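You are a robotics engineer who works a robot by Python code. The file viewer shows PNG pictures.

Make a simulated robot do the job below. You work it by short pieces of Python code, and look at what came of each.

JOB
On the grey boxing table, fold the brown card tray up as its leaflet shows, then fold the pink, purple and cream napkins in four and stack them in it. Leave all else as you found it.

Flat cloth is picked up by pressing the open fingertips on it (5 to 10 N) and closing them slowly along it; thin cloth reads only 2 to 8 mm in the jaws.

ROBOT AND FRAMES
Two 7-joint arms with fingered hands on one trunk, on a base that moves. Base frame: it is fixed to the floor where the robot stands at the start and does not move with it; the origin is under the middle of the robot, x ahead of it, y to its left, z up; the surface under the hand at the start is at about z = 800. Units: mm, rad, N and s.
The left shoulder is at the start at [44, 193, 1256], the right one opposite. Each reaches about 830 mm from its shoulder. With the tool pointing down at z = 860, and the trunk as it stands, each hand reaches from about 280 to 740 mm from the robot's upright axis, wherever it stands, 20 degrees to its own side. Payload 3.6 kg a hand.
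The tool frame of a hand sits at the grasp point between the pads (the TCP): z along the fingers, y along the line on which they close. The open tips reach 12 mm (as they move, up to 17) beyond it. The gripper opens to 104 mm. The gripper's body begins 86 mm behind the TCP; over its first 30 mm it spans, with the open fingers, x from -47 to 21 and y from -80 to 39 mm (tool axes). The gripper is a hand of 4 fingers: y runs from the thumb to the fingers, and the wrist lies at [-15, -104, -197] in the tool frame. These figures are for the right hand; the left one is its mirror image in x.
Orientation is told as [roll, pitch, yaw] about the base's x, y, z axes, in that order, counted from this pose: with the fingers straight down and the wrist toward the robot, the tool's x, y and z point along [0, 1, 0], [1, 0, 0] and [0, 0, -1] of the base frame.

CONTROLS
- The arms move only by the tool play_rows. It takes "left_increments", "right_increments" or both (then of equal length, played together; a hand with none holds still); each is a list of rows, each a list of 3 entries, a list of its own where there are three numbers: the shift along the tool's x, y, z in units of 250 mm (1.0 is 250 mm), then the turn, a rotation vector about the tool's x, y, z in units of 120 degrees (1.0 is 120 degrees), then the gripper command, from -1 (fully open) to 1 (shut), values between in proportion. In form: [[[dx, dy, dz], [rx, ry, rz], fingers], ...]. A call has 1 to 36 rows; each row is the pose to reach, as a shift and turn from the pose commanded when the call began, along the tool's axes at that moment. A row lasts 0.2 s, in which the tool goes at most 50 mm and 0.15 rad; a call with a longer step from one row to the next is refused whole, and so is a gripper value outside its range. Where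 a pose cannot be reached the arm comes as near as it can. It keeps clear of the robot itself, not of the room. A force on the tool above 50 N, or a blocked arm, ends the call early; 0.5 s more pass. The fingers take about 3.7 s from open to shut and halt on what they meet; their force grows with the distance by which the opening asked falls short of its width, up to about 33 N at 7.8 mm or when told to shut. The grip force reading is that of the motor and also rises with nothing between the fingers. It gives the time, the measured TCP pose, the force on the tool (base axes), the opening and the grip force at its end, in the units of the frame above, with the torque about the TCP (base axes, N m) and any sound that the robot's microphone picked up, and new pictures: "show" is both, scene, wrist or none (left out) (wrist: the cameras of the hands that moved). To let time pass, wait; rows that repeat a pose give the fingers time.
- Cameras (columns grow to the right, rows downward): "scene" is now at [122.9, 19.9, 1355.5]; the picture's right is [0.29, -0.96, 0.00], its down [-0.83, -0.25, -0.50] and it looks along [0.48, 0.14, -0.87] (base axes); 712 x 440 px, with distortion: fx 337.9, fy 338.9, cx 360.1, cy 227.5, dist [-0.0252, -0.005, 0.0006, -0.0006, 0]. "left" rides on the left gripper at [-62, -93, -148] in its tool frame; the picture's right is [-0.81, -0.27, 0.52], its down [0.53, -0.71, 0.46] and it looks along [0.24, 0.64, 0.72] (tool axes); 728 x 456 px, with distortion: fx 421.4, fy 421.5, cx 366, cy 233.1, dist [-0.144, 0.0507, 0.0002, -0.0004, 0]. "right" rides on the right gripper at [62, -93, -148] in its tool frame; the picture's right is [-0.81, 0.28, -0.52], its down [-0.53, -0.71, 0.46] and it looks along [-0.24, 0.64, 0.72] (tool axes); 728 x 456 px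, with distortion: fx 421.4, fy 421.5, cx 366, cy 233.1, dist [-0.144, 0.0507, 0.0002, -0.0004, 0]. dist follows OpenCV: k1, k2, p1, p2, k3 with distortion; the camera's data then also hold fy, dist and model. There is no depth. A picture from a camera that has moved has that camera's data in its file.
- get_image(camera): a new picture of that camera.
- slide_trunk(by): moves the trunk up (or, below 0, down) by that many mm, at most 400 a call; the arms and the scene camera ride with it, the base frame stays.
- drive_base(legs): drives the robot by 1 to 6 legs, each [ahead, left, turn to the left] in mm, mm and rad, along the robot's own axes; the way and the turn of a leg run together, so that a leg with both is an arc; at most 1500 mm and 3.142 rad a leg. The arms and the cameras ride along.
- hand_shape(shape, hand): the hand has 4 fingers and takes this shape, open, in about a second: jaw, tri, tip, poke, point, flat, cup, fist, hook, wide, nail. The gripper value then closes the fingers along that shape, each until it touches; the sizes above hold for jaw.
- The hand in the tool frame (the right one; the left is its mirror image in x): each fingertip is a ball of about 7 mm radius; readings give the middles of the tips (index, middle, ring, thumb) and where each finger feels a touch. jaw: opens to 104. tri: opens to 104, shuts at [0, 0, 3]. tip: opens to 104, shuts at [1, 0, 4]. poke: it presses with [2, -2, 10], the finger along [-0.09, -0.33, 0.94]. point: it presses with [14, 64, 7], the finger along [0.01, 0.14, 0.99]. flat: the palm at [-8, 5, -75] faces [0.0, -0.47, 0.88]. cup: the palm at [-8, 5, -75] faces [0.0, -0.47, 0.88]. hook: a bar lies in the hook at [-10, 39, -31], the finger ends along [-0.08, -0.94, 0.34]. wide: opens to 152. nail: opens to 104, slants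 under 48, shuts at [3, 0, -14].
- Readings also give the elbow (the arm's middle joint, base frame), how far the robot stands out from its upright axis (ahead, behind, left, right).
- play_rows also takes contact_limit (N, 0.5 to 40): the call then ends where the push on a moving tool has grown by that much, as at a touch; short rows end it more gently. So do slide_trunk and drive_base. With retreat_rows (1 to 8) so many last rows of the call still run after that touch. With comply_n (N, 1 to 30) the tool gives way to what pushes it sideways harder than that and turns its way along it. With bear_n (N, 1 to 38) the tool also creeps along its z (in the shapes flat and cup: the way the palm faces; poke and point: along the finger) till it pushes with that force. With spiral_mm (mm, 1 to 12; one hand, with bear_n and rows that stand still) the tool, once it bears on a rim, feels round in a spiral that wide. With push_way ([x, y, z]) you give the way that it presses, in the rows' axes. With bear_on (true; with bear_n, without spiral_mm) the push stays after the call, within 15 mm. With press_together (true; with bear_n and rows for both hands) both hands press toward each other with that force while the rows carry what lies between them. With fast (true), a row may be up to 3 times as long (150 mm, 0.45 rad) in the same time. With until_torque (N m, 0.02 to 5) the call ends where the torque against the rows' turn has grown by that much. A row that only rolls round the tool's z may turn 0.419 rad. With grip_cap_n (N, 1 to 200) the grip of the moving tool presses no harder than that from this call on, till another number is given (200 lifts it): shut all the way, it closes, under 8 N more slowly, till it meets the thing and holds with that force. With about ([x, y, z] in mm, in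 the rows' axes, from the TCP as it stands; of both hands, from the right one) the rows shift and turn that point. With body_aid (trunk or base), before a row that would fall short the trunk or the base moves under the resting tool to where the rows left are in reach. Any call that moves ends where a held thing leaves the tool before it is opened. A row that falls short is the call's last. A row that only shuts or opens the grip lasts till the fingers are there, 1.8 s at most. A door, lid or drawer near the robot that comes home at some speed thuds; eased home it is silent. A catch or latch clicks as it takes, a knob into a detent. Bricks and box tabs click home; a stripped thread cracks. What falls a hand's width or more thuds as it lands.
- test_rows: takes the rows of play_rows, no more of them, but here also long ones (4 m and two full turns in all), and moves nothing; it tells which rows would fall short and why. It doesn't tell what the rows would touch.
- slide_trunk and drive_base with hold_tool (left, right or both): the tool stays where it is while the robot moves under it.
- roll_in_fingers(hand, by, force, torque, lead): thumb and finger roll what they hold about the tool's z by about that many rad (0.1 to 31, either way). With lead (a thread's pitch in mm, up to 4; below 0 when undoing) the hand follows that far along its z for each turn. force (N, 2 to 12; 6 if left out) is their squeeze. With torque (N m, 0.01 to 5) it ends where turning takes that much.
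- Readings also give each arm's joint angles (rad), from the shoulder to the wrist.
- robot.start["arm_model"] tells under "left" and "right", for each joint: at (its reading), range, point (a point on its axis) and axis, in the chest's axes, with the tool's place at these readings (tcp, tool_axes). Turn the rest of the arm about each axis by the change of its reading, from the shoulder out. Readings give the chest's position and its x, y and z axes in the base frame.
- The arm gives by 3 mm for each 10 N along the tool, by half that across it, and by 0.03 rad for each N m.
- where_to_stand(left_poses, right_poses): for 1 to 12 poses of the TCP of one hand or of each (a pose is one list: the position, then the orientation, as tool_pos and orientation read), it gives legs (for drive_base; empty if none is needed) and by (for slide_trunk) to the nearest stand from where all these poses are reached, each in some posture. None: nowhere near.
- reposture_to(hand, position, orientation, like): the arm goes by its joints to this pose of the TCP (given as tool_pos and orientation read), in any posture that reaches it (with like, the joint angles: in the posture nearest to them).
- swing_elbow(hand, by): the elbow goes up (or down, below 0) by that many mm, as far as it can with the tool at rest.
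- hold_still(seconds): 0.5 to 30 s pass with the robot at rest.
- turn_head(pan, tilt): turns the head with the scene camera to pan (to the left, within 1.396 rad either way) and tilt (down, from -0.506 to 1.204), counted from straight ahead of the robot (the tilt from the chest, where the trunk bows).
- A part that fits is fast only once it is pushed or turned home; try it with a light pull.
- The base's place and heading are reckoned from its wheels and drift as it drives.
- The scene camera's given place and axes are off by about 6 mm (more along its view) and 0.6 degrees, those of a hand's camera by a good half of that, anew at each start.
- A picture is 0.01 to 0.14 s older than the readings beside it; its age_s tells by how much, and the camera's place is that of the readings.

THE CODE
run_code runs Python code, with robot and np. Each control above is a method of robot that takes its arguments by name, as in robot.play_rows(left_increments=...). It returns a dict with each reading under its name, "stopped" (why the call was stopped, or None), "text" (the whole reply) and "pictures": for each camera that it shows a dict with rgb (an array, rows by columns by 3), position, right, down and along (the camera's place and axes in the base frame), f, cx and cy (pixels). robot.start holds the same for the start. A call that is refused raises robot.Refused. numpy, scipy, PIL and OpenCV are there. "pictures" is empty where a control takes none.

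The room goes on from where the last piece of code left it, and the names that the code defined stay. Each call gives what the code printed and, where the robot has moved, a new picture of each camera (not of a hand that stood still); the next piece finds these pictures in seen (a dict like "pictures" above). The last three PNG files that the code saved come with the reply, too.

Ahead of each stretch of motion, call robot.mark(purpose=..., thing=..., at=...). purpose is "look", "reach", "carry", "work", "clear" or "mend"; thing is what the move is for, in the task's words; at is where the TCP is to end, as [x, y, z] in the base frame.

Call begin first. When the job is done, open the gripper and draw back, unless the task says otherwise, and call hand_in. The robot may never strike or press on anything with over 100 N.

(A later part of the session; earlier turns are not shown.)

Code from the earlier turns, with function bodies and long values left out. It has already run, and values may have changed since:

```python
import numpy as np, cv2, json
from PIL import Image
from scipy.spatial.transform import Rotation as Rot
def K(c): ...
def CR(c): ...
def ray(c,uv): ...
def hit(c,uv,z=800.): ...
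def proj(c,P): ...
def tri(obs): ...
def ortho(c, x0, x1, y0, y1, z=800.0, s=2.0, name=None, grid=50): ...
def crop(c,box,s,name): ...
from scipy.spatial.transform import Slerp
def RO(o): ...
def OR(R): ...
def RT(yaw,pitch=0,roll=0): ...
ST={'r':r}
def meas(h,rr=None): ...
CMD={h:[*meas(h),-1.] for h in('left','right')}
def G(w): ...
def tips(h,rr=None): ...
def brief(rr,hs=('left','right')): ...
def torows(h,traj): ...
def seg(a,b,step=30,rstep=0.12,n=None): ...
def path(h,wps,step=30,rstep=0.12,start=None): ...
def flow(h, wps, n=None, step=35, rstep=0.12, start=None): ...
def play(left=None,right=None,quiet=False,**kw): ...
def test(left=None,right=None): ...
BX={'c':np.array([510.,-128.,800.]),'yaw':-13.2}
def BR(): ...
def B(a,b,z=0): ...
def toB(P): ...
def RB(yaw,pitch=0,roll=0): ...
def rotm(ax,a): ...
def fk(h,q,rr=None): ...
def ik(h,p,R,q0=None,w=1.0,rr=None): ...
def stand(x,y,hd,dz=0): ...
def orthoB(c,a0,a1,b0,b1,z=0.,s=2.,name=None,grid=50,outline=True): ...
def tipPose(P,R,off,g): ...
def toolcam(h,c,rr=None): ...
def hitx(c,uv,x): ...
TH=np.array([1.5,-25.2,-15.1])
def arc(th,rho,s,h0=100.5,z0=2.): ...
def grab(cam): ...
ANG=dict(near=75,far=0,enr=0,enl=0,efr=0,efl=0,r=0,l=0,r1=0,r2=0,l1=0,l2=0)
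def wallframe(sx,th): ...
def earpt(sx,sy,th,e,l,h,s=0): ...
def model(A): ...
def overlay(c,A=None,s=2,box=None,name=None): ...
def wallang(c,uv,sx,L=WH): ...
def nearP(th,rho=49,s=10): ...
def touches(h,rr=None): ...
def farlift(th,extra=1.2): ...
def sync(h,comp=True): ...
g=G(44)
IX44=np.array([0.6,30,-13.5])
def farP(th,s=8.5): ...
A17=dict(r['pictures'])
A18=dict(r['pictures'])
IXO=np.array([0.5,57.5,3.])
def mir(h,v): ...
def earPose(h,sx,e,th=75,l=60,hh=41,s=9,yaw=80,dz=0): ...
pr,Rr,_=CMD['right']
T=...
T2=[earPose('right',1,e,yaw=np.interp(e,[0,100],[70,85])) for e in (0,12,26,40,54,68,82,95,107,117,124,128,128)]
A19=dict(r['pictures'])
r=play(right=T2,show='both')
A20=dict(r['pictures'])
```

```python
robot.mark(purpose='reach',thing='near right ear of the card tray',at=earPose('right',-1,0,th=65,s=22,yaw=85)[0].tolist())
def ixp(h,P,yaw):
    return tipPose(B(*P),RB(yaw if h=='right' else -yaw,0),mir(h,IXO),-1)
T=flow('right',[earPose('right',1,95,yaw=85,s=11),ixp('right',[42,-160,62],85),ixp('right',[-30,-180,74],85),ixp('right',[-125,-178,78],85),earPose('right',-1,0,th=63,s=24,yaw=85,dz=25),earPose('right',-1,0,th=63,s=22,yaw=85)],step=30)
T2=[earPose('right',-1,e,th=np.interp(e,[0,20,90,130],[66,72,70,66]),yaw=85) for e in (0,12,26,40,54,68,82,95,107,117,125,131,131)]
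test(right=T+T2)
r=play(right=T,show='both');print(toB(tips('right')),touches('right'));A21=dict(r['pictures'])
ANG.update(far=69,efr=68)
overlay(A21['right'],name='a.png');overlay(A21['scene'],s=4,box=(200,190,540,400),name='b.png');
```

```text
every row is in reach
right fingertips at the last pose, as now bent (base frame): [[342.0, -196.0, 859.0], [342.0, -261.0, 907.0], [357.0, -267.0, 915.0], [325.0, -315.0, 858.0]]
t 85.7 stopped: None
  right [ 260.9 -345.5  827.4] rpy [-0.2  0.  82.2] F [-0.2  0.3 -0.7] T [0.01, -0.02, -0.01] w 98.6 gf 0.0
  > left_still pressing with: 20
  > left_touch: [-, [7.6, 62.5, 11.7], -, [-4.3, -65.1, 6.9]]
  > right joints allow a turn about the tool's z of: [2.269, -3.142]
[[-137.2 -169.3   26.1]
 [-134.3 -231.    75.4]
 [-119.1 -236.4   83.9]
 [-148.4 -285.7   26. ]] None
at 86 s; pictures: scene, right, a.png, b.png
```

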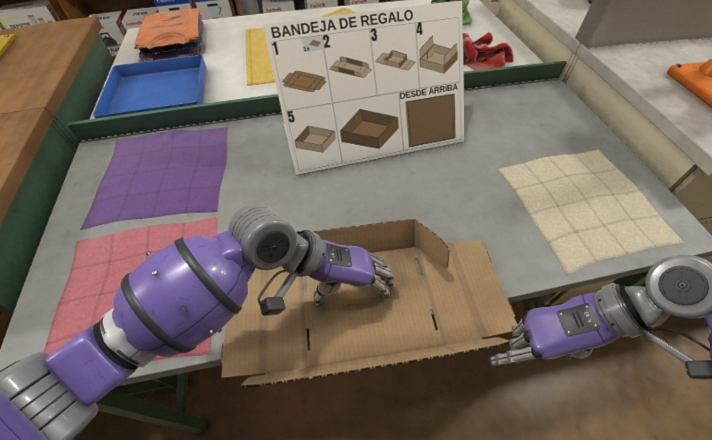

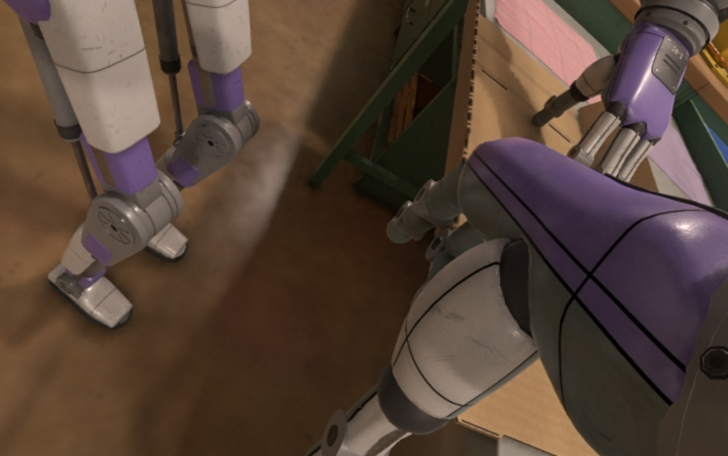

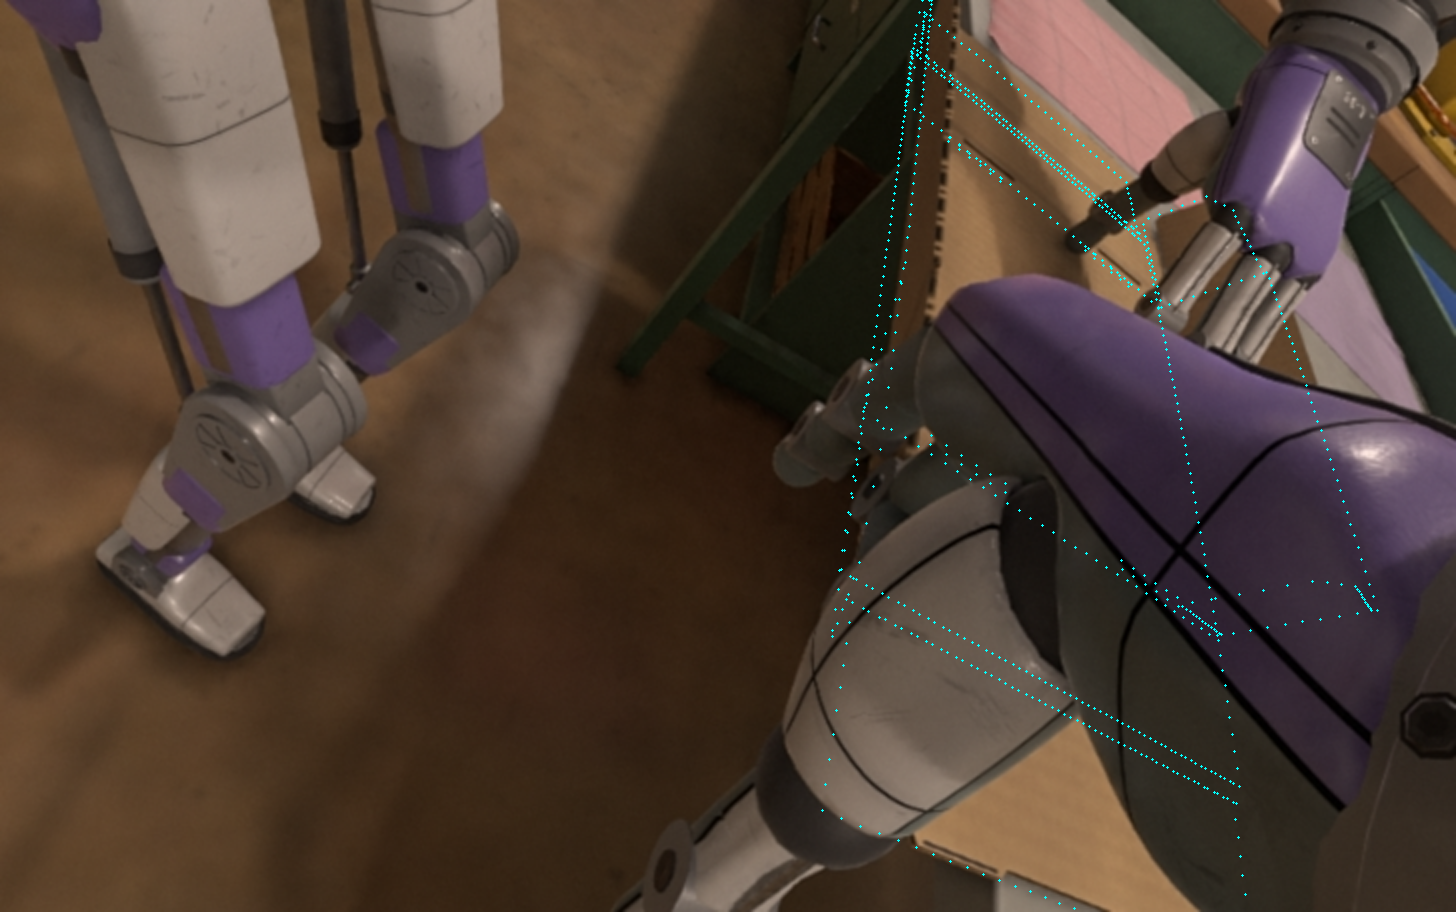

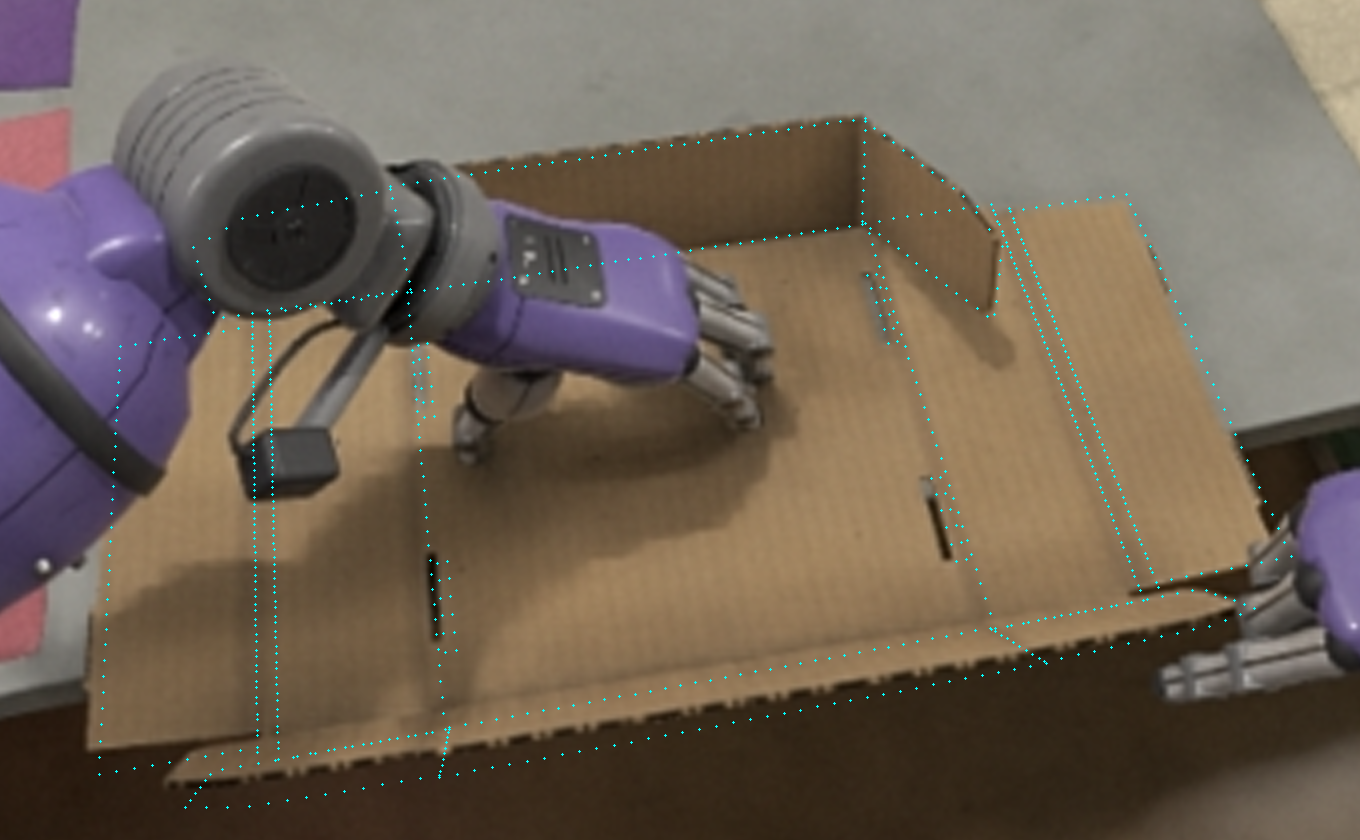

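```python
ANG['near']=69
T2=[earPose('right',-1,e,th=np.interp(e,[0,20,90,130],[69,75,72,68]),yaw=85) for e in (0,12,26,40,54,68,82,95,107,117,125,131,131)]
robot.mark(purpose='work',thing='near right ear of the card tray',at=T2[-1][0].tolist())
r=play(right=T2,show='both');print(toB(tips('right')),touches('right'));A22=dict(r['pictures'])
overlay(A22['right'],dict(ANG,near=68,enr=130),name='a.png');
```

```text
t 90.0 stopped: None
  right [ 336.2 -257.1  859. ] rpy [-0.3  0.  82. ] F [ 0.4 -0.5 -0.6] T [0.12, 0.02, -0.02] w 96.1 gf 0.0
  > left_still pressing with: 20
  > left_touch: [-, [7.6, 62.7, 12.2], -, [-4.0, -64.9, 7.0]]
  > right_touch: [[3.7, 65.6, 7.5], -, -, -]
  > right joints allow a turn about the tool's z of: [2.269, -3.491]
[[ -66.3  -75.5   58.2]
 [ -63.5 -139.   107. ]
 [ -48.4 -144.5  115.5]
 [ -77.7 -193.7   57.6]] [[-69.5, -69.6, 52.5], None, None, None]
at 91 s; pictures: scene, right, a.png
```

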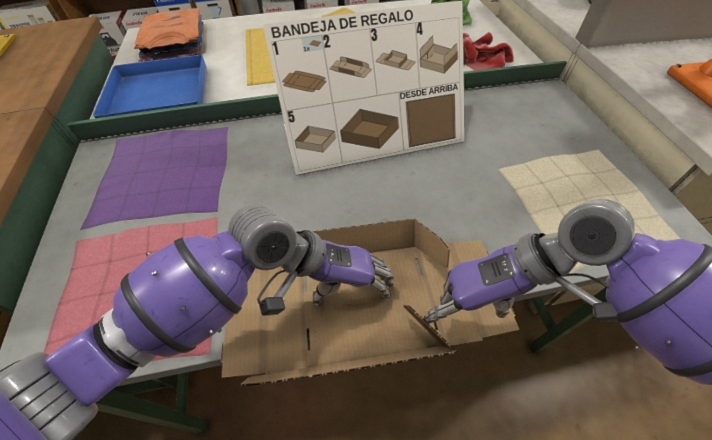

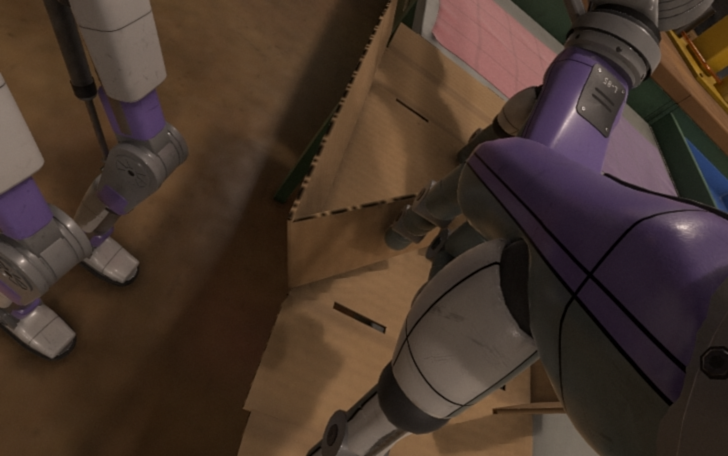

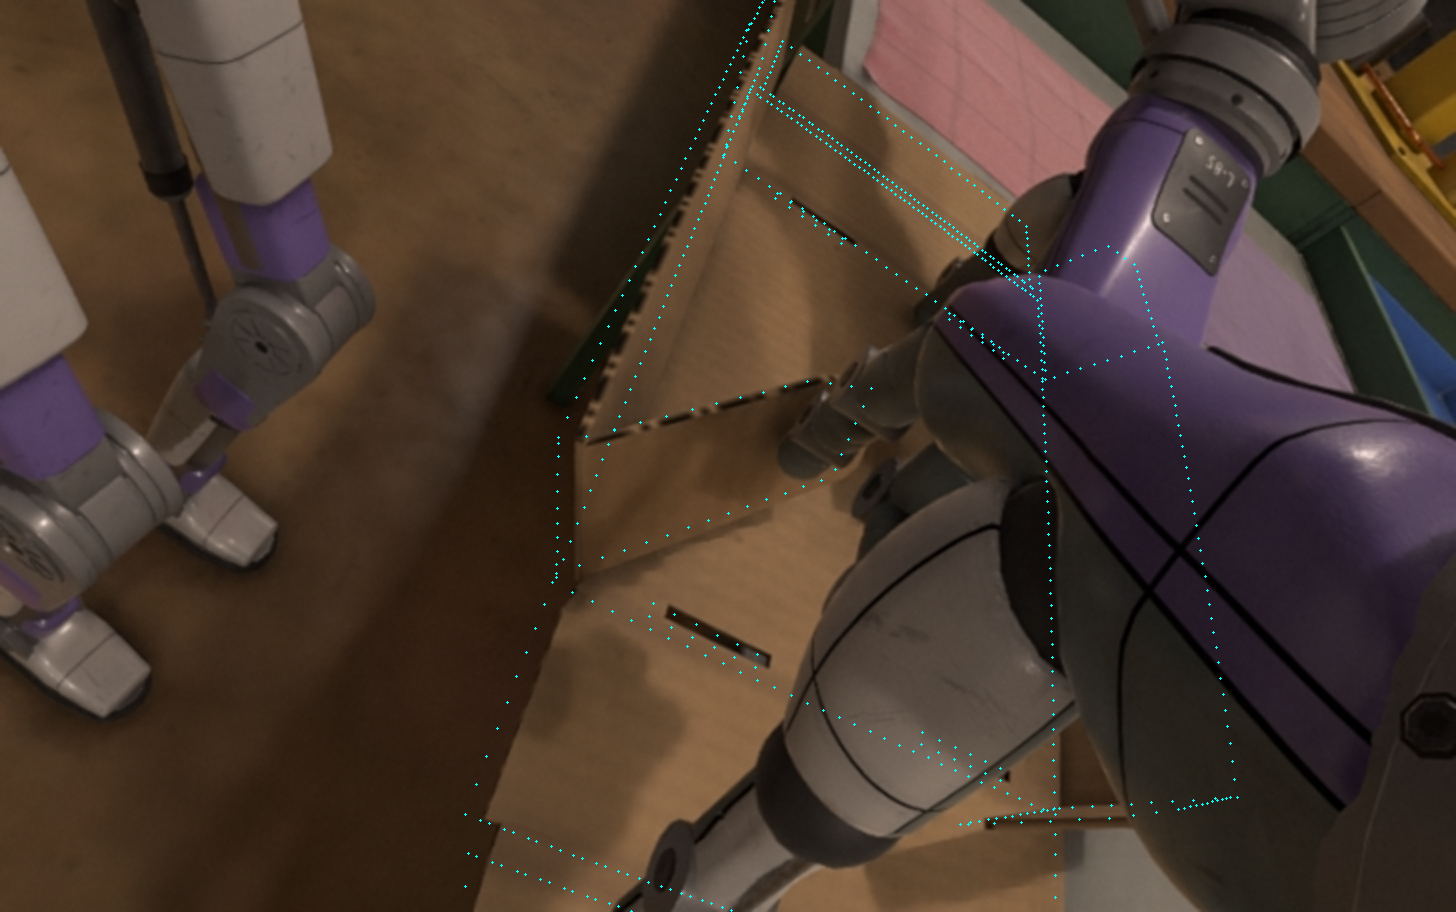

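```python
def timed(h,wps,start=None):
    # wps: (row index,(p,R,g)); smooth in time
    from scipy.interpolate import PchipInterpolator as PC
    W=[(0,start or tuple(CMD[h]))]+list(wps);s=np.array([w[0] for w in W],float)
    P=PC(s,np.array([w[1][0] for w in W],float));g=PC(s,[w[1][2] for w in W]);SL=Slerp(s,Rot.from_matrix([w[1][1] for w in W]))
    T=[(P(x),SL(x).as_matrix(),float(np.clip(g(x),-1,1))) for x in np.arange(1,s[-1]+.5)]
    A=[W[0][1]]+T
    m=max(np.linalg.norm(b[0]-a[0]) for a,b in zip(A[:-1],A[1:]));mr=max(Rot.from_matrix(a[1].T@b[1]).magnitude() for a,b in zip(A[:-1],A[1:]))
    if m>49 or mr>0.148: print('TOO LONG STEP',h,m,mr)
    return T
sync('left');sync('right')
TL=timed('left',[(4,(B(10,40,90),RB(-90),-1)),(8,(B(55,130,110),RB(-82),-1)),(13,earPose('left',1,0,th=69,s=24,yaw=68,dz=62))])
TR=timed('right',[(4,ixp('right',[-52,-128,66],85)),(7,ixp('right',[-38,-115,108],86)),(13,ixp('right',[0,28,102],88)),(17,ixp('right',[2,33,15],88))])
test(left=TL,right=TR)
robot.mark(purpose='reach',thing='floor of the card tray (right hand) and far left ear (left hand)',at=TR[-1][0].tolist())
r=play(left=TL,right=TR,quiet=True)
r=play(right=[tuple(CMD['right'])]*4,bear_n=17,bear_on=True)
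r=robot.hand_shape(shape='nail',hand='left');ST['r']=r;print(r['left_fingertips'],touches('right'))
A23={k:grab(k) for k in('left','right','scene')}
ANG.update(enr=68)
overlay(A23['left'],name='a.png');overlay(A23['right'],name='b.png');overlay(A23['scene'],s=4,box=(200,190,540,400),name='c.png');
```

```text
every row is in reach
left fingertips at the last pose, as now bent (base frame): [[553.0, 38.0, 889.0], [570.0, 43.0, 887.0], [586.0, 48.0, 890.0], [520.0, 150.0, 892.0]]
right fingertips at the last pose, as now bent (base frame): [[417.0, -100.0, 812.0], [422.0, -153.0, 863.0], [438.0, -159.0, 871.0], [408.0, -209.0, 814.0]]
t 98.5 stopped: None
  right [ 413.9 -149.3  809.1] rpy [ 0.  -0.1 85.3] F [-2.7 -0.1 18.1] T [-0.18, -0.03, -0.01] w 104.0 gf 0.1
  > left_mean force: [-0.14, -0.08, -0.01]
  > right_mean force: [-1.45, -0.18, 9.81]
  > right_still pressing with: 17
  > right_touch: [[0.5, 57.5, 7.2], -, -, [-0.5, -61.4, 6.4]]
  > right joints allow a turn about the tool's z of: [1.745, -2.618]
[[-1.2, 58.0, 2.4], [8.4, -2.8, -43.1], [24.6, -7.3, -51.5], [0.1, -58.3, 2.1]] [[2.9, 35.3, 3.3], None, None, [-2.2, -85.5, 3.9]]
at 99 s; pictures: scene, right, left, a.png, b.png, c.png
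```

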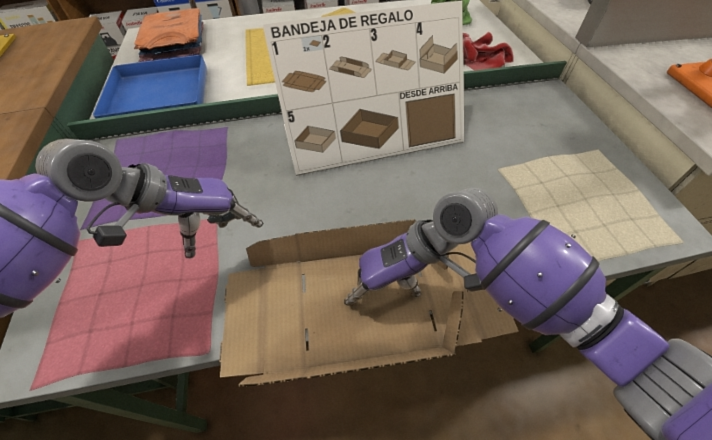

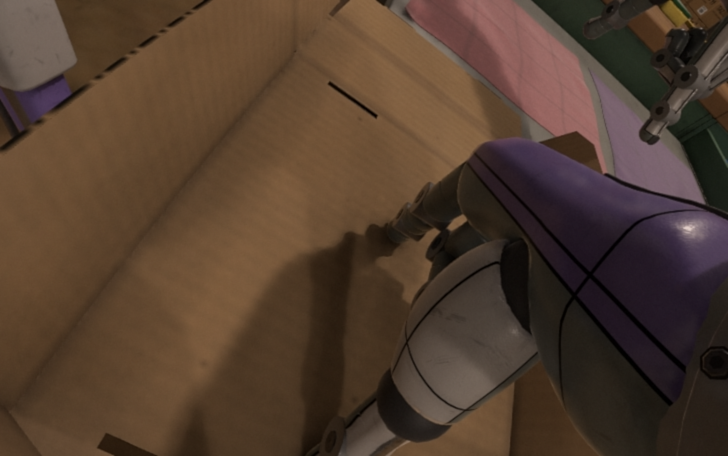

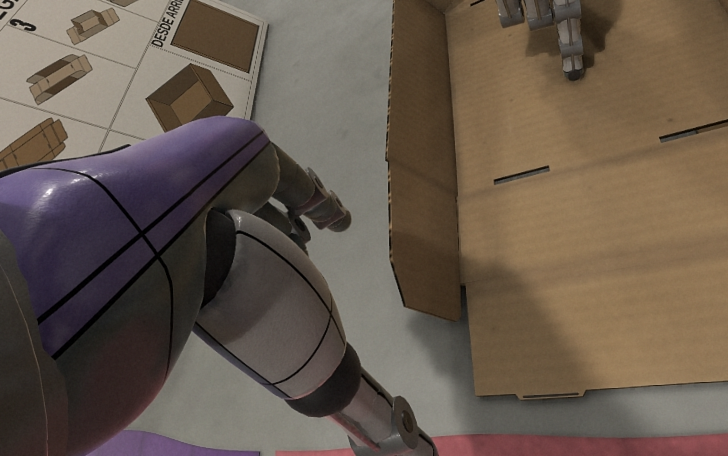

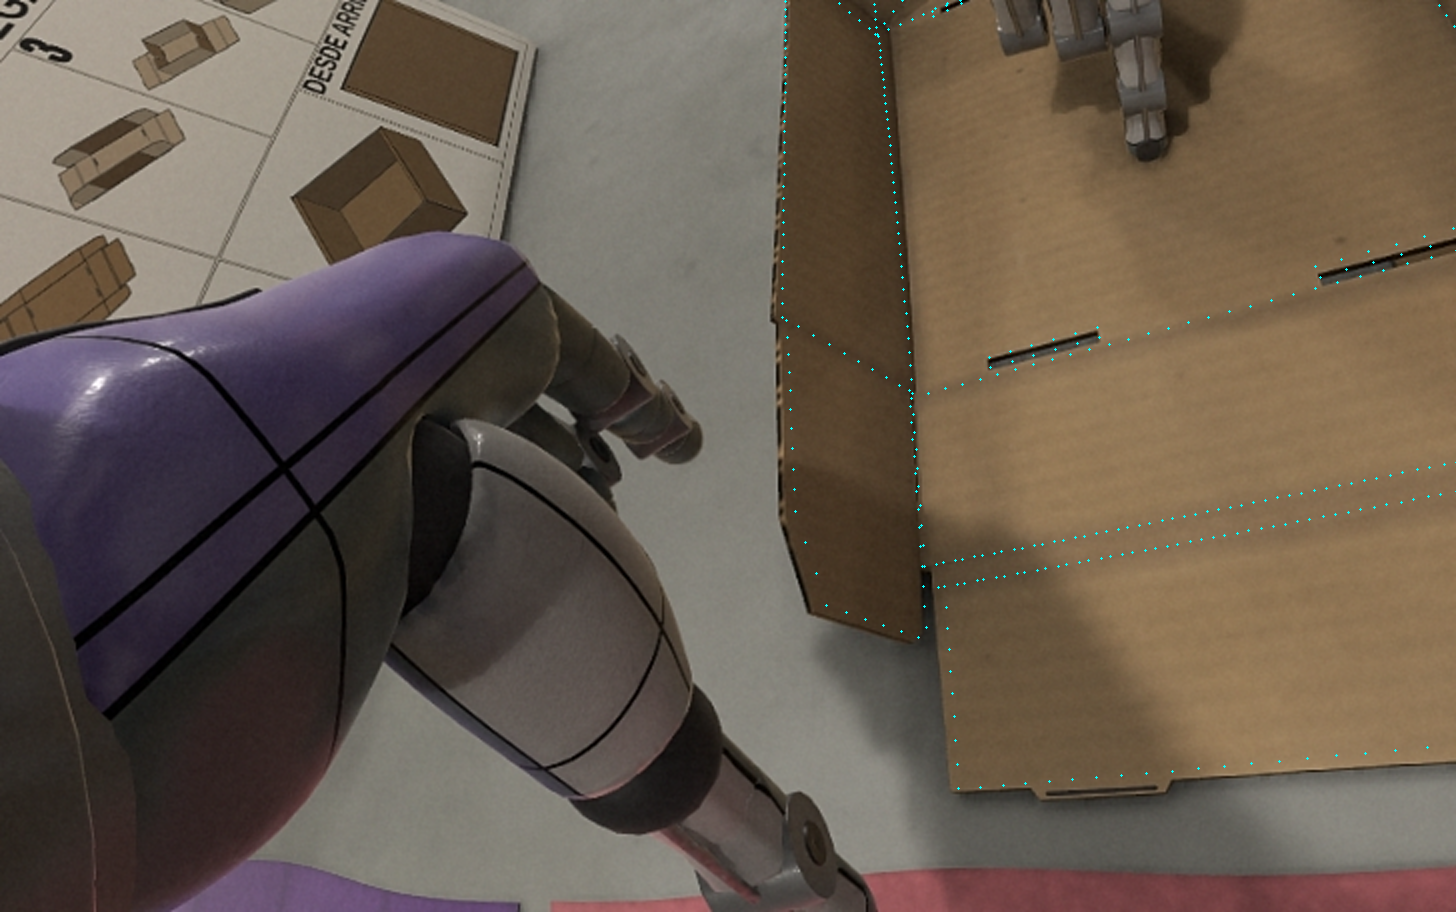

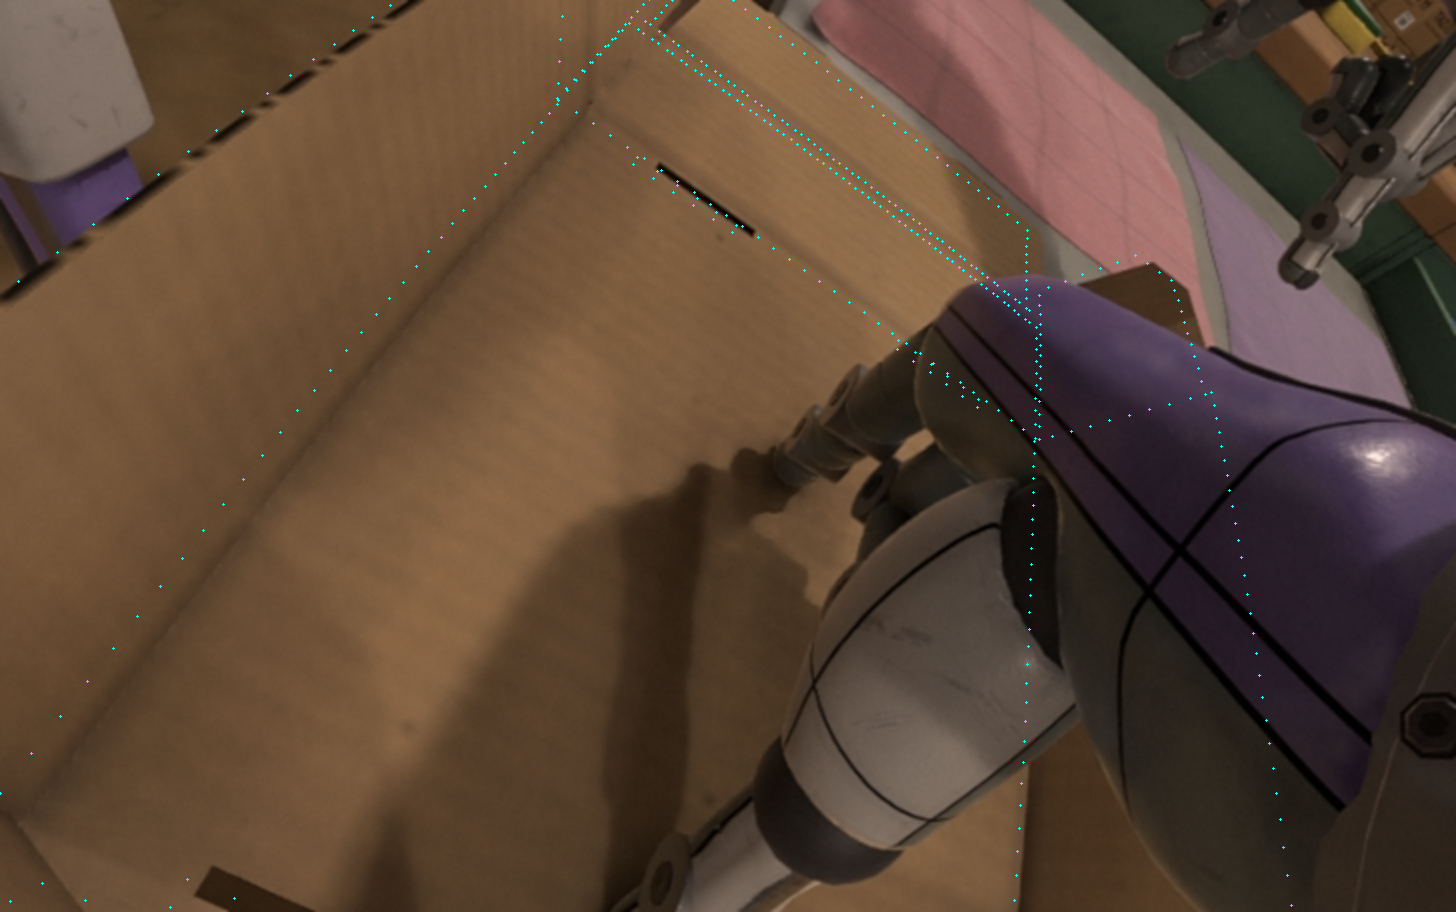

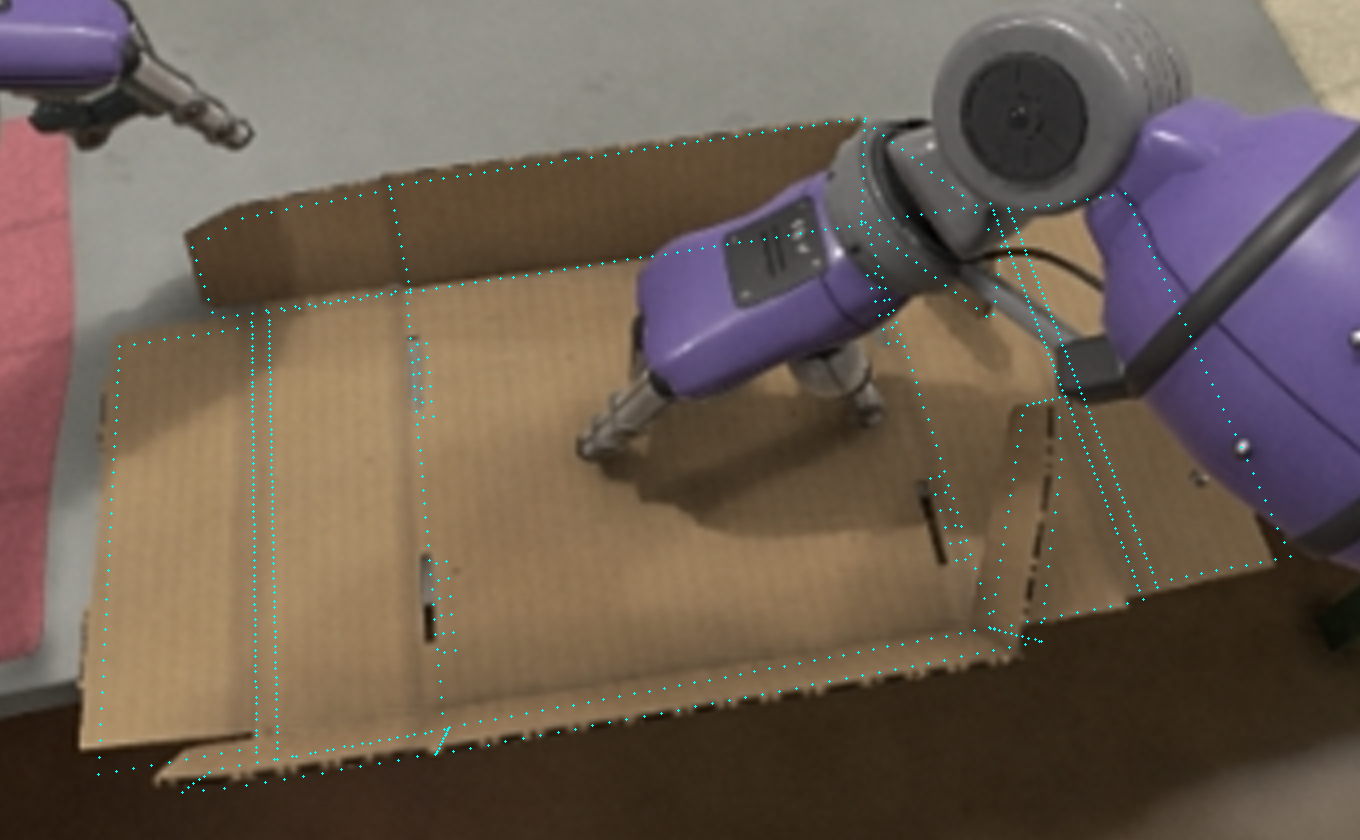

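```python
BX['c']=B(0.5,2,0)
sync('left')
robot.mark(purpose='work',thing='far left ear of the card tray',at=earPose('left',1,130,yaw=85)[0].tolist())
T=flow('left',[earPose('left',1,0,th=69,s=24,yaw=68)],n=4)
T+=[earPose('left',1,e,th=np.interp(e,[0,20,90,130],[69,75,72,68]),yaw=np.interp(e,[0,100],[70,85])) for e in (0,12,26,40,54,68,82,95,107,117,125,131,131)]
test(left=T)
r=play(left=T,show='both');print(toB(tips('left')),touches('left'));A24=dict(r['pictures'])
robot.mark(purpose='reach',thing='near left ear of the card tray',at=earPose('left',-1,0,th=68,s=22,yaw=85)[0].tolist())
T=flow('left',[earPose('left',1,95,th=70,yaw=85,s=11),ixp('left',[42,160,62],85),ixp('left',[-30,180,74],85),ixp('left',[-122,178,78],85),earPose('left',-1,0,th=67,s=24,yaw=85,dz=25),earPose('left',-1,0,th=67,s=22,yaw=85)],step=30)
T2=[earPose('left',-1,e,th=np.interp(e,[0,20,90,130],[69,75,72,68]),yaw=85) for e in (0,12,26,40,54,68,82,95,107,117,125,131,131)]
test(left=T+T2)
r=play(left=T,show='both');print(toB(tips('left')),touches('left'));A25=dict(r['pictures'])
overlay(A24['left'],dict(ANG,efl=130),name='a.png')
ANG.update(efl=68);overlay(A25['scene'],s=4,box=(200,190,540,400),name='c.png');
```

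```text
every row is in reach
left fingertips at the last pose, as now bent (base frame): [[486.0, -48.0, 859.0], [494.0, 13.0, 904.0], [510.0, 18.0, 913.0], [483.0, 69.0, 859.0]]
t 104.1 stopped: None
  left [485.   10.1 861. ] rpy [  0.1   0.1 -87.7] F [-0.5  0.5  0.3] T [-0.05, -0.03, 0.0] w 96.1 gf 0.1
  > left_touch: [[4.8, 64.6, 7.3], -, -, -]
  > right_still pressing with: 17
  > right_touch: [[0.2, 59.0, 5.5], -, -, [2.3, -63.0, 6.9]]
  > left joints allow a turn about the tool's z of: [2.793, -2.793]
[[ 69.2  79.6  60.2]
 [ 71.8 140.7 109.3]
 [ 87.4 145.8 117.1]
 [ 58.1 195.5  60. ]] [[73.8, 73.0, 54.6], None, None, None]
every row is in reach
left fingertips at the last pose, as now bent (base frame): [[352.0, -38.0, 858.0], [359.0, 20.0, 908.0], [375.0, 24.0, 916.0], [348.0, 75.0, 859.0]]
t 108.1 stopped: None
  left [286.5 111.8 832.7] rpy [  0.1   0.1 -87.7] F [-0.3  0.   0.1] T [0.01, -0.03, 0.03] w 98.3 gf 0.0
  > right_still pressing with: 17
  > right_touch: [[-0.5, 60.3, 6.5], -, -, [2.4, -66.3, 7.3]]
  > left joints allow a turn about the tool's z of: [4.014, -0.873]
[[-135.1  171.2   30.7]
 [-131.4  232.5   81. ]
 [-115.8  237.7   88.8]
 [-146.8  287.    31.4]] None
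at 109 s; pictures: scene, right, left, a.png, c.png
```

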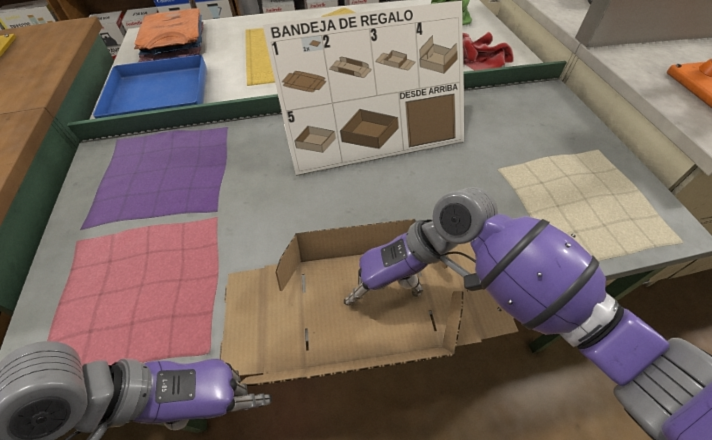

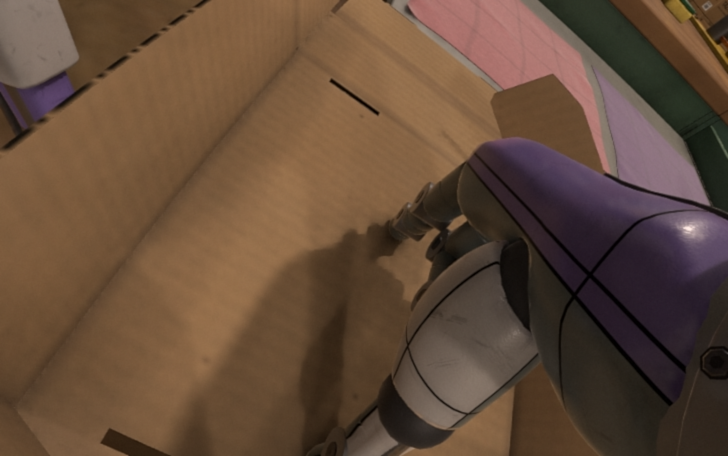

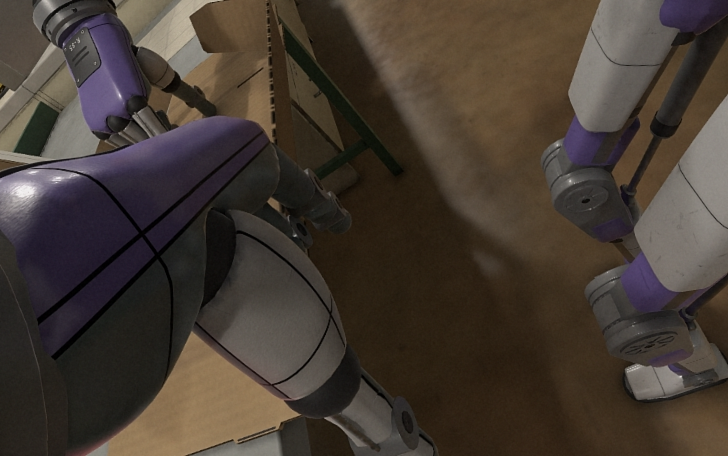

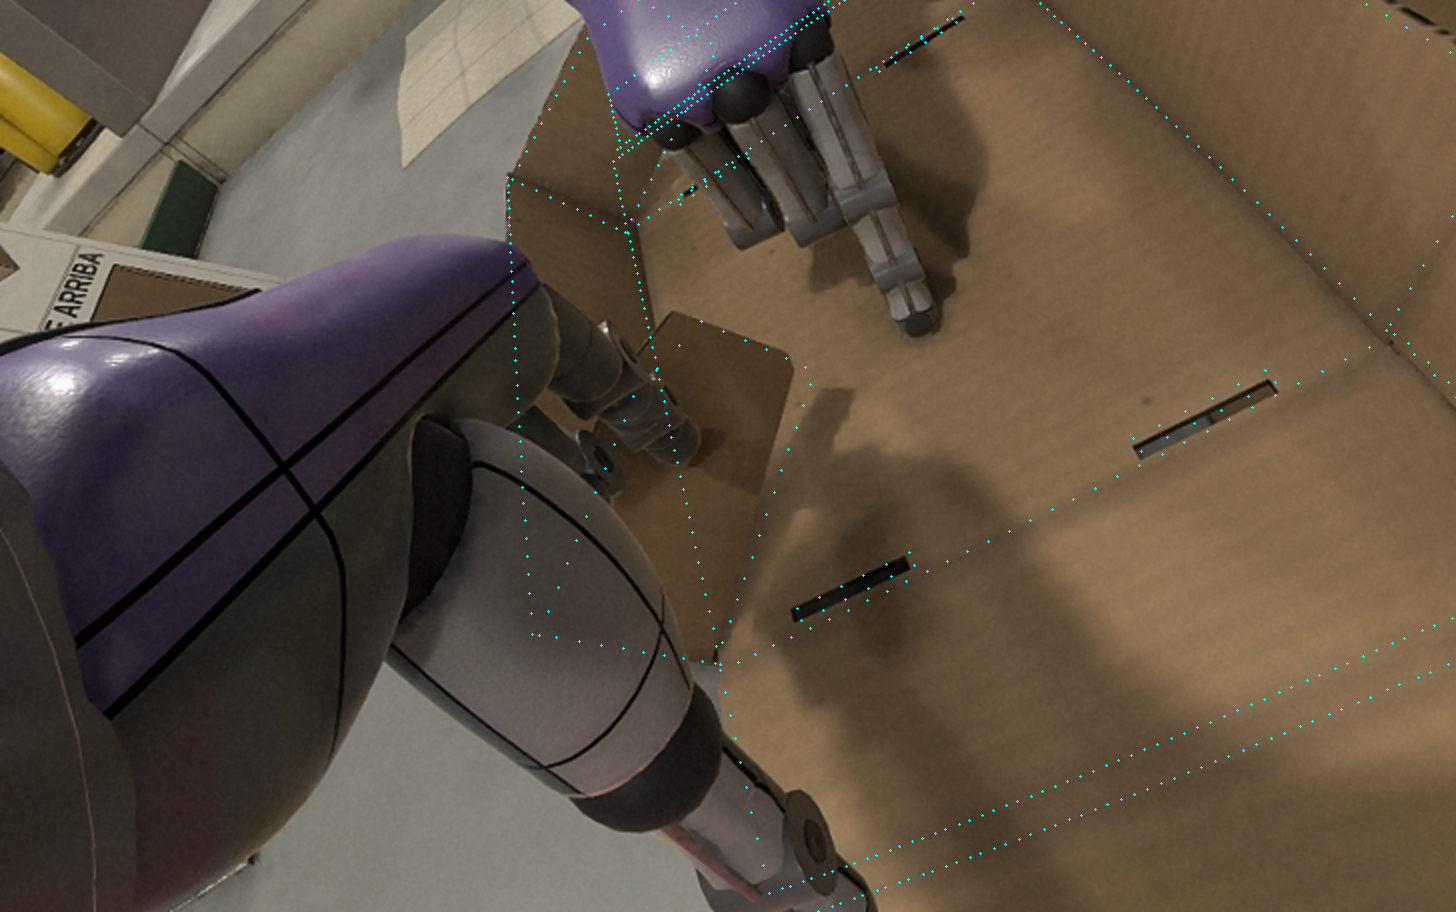

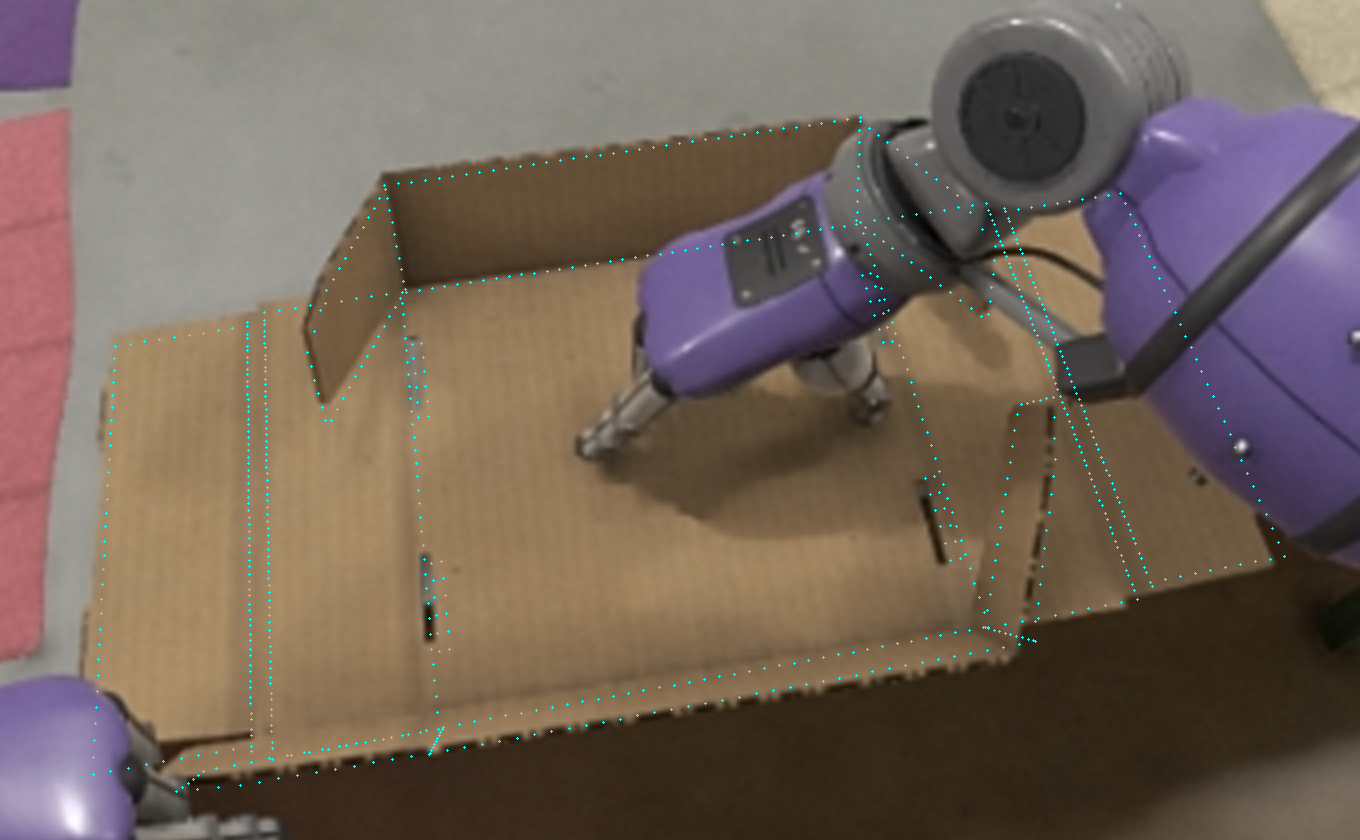

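```python
robot.mark(purpose='work',thing='near left ear of the card tray',at=T2[-1][0].tolist())
r=play(left=T2,show='both');print(toB(tips('left')),touches('left'));A26=dict(r['pictures'])
def thp(h,P,yaw,pitch,w=36,off=None):
    return tipPose(B(*P),RB(yaw if h=='right' else -yaw,pitch),mir(h,TH if off is None else off),G(w))
robot.mark(purpose='reach',thing='left end flap of the card tray',at=thp('left',[-84,268,-9],80,-38)[0].tolist())
e1=ixp('left',[-52,130,66],85)
T=timed('left',[(4,(e1[0],e1[1],G(85))),(9,thp('left',[-72,275,52],82,-18,50)),(13,thp('left',[-84,274,12],80,-36,36)),(16,thp('left',[-84,272,-8],80,-38,36))])
test(left=T)
r=play(left=T,show='both');print(r['left_fingertips'],toB(tips('left')),touches('left'));A27=dict(r['pictures'])
ANG.update(enl=68);overlay(A27['left'],name='a.png');overlay(A27['scene'],s=4,box=(150,190,540,420),name='c.png');
```

```text
t 112.5 stopped: None
  left [350.3  16.6 861. ] rpy [  0.1   0.1 -87.6] F [0.2 0.6 0.2] T [0.0, 0.0, 0.03] w 104.0 gf 0.0
  > left_touch: [[-4.1, 66.3, 6.2], -, -, -]
  > right_still pressing with: 17
  > right_touch: [[0.2, 60.4, 6.0], -, -, [3.7, -66.3, 7.3]]
  > left joints allow a turn about the tool's z of: [4.189, -1.396]
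[[-67.5  77.9  60.1]
 [-63.1 140.6 109.3]
 [-47.5 145.8 117.1]
 [-76.4 195.4  60.5]] [[-69.6, 70.4, 55.7], None, None, None]
every row is in reach
left fingertips at the last pose, as now bent (base frame): [[356.0, 76.0, 830.0], [355.0, 156.0, 830.0], [370.0, 166.0, 834.0], [344.0, 169.0, 757.0]]
t 117.0 stopped: None
  left [350.3 123.7 794.6] rpy [ -0.2 -37.9 -82.8] F [-0.2  0.1  0.3] T [0.02, -0.02, 0.06] w 35.6 gf 0.0
  > right_still pressing with: 17
  > right_touch: [[-0.1, 59.7, 6.2], -, -, [2.9, -66.4, 7.0]]
  > left joints allow a turn about the tool's z of: [2.094, -1.92]
[[-2.5, 24.9, -13.9], [8.9, -3.6, -47.0], [24.9, -6.9, -55.0], [-2.7, -25.5, -14.9]] [[-77.3 232.4  21.9]
 [-73.4 276.5  30.5]
 [-58.9 286.7  34.7]
 [-84.5 272.1  -8.3]] None
at 118 s; pictures: scene, left, a.png, c.png
```

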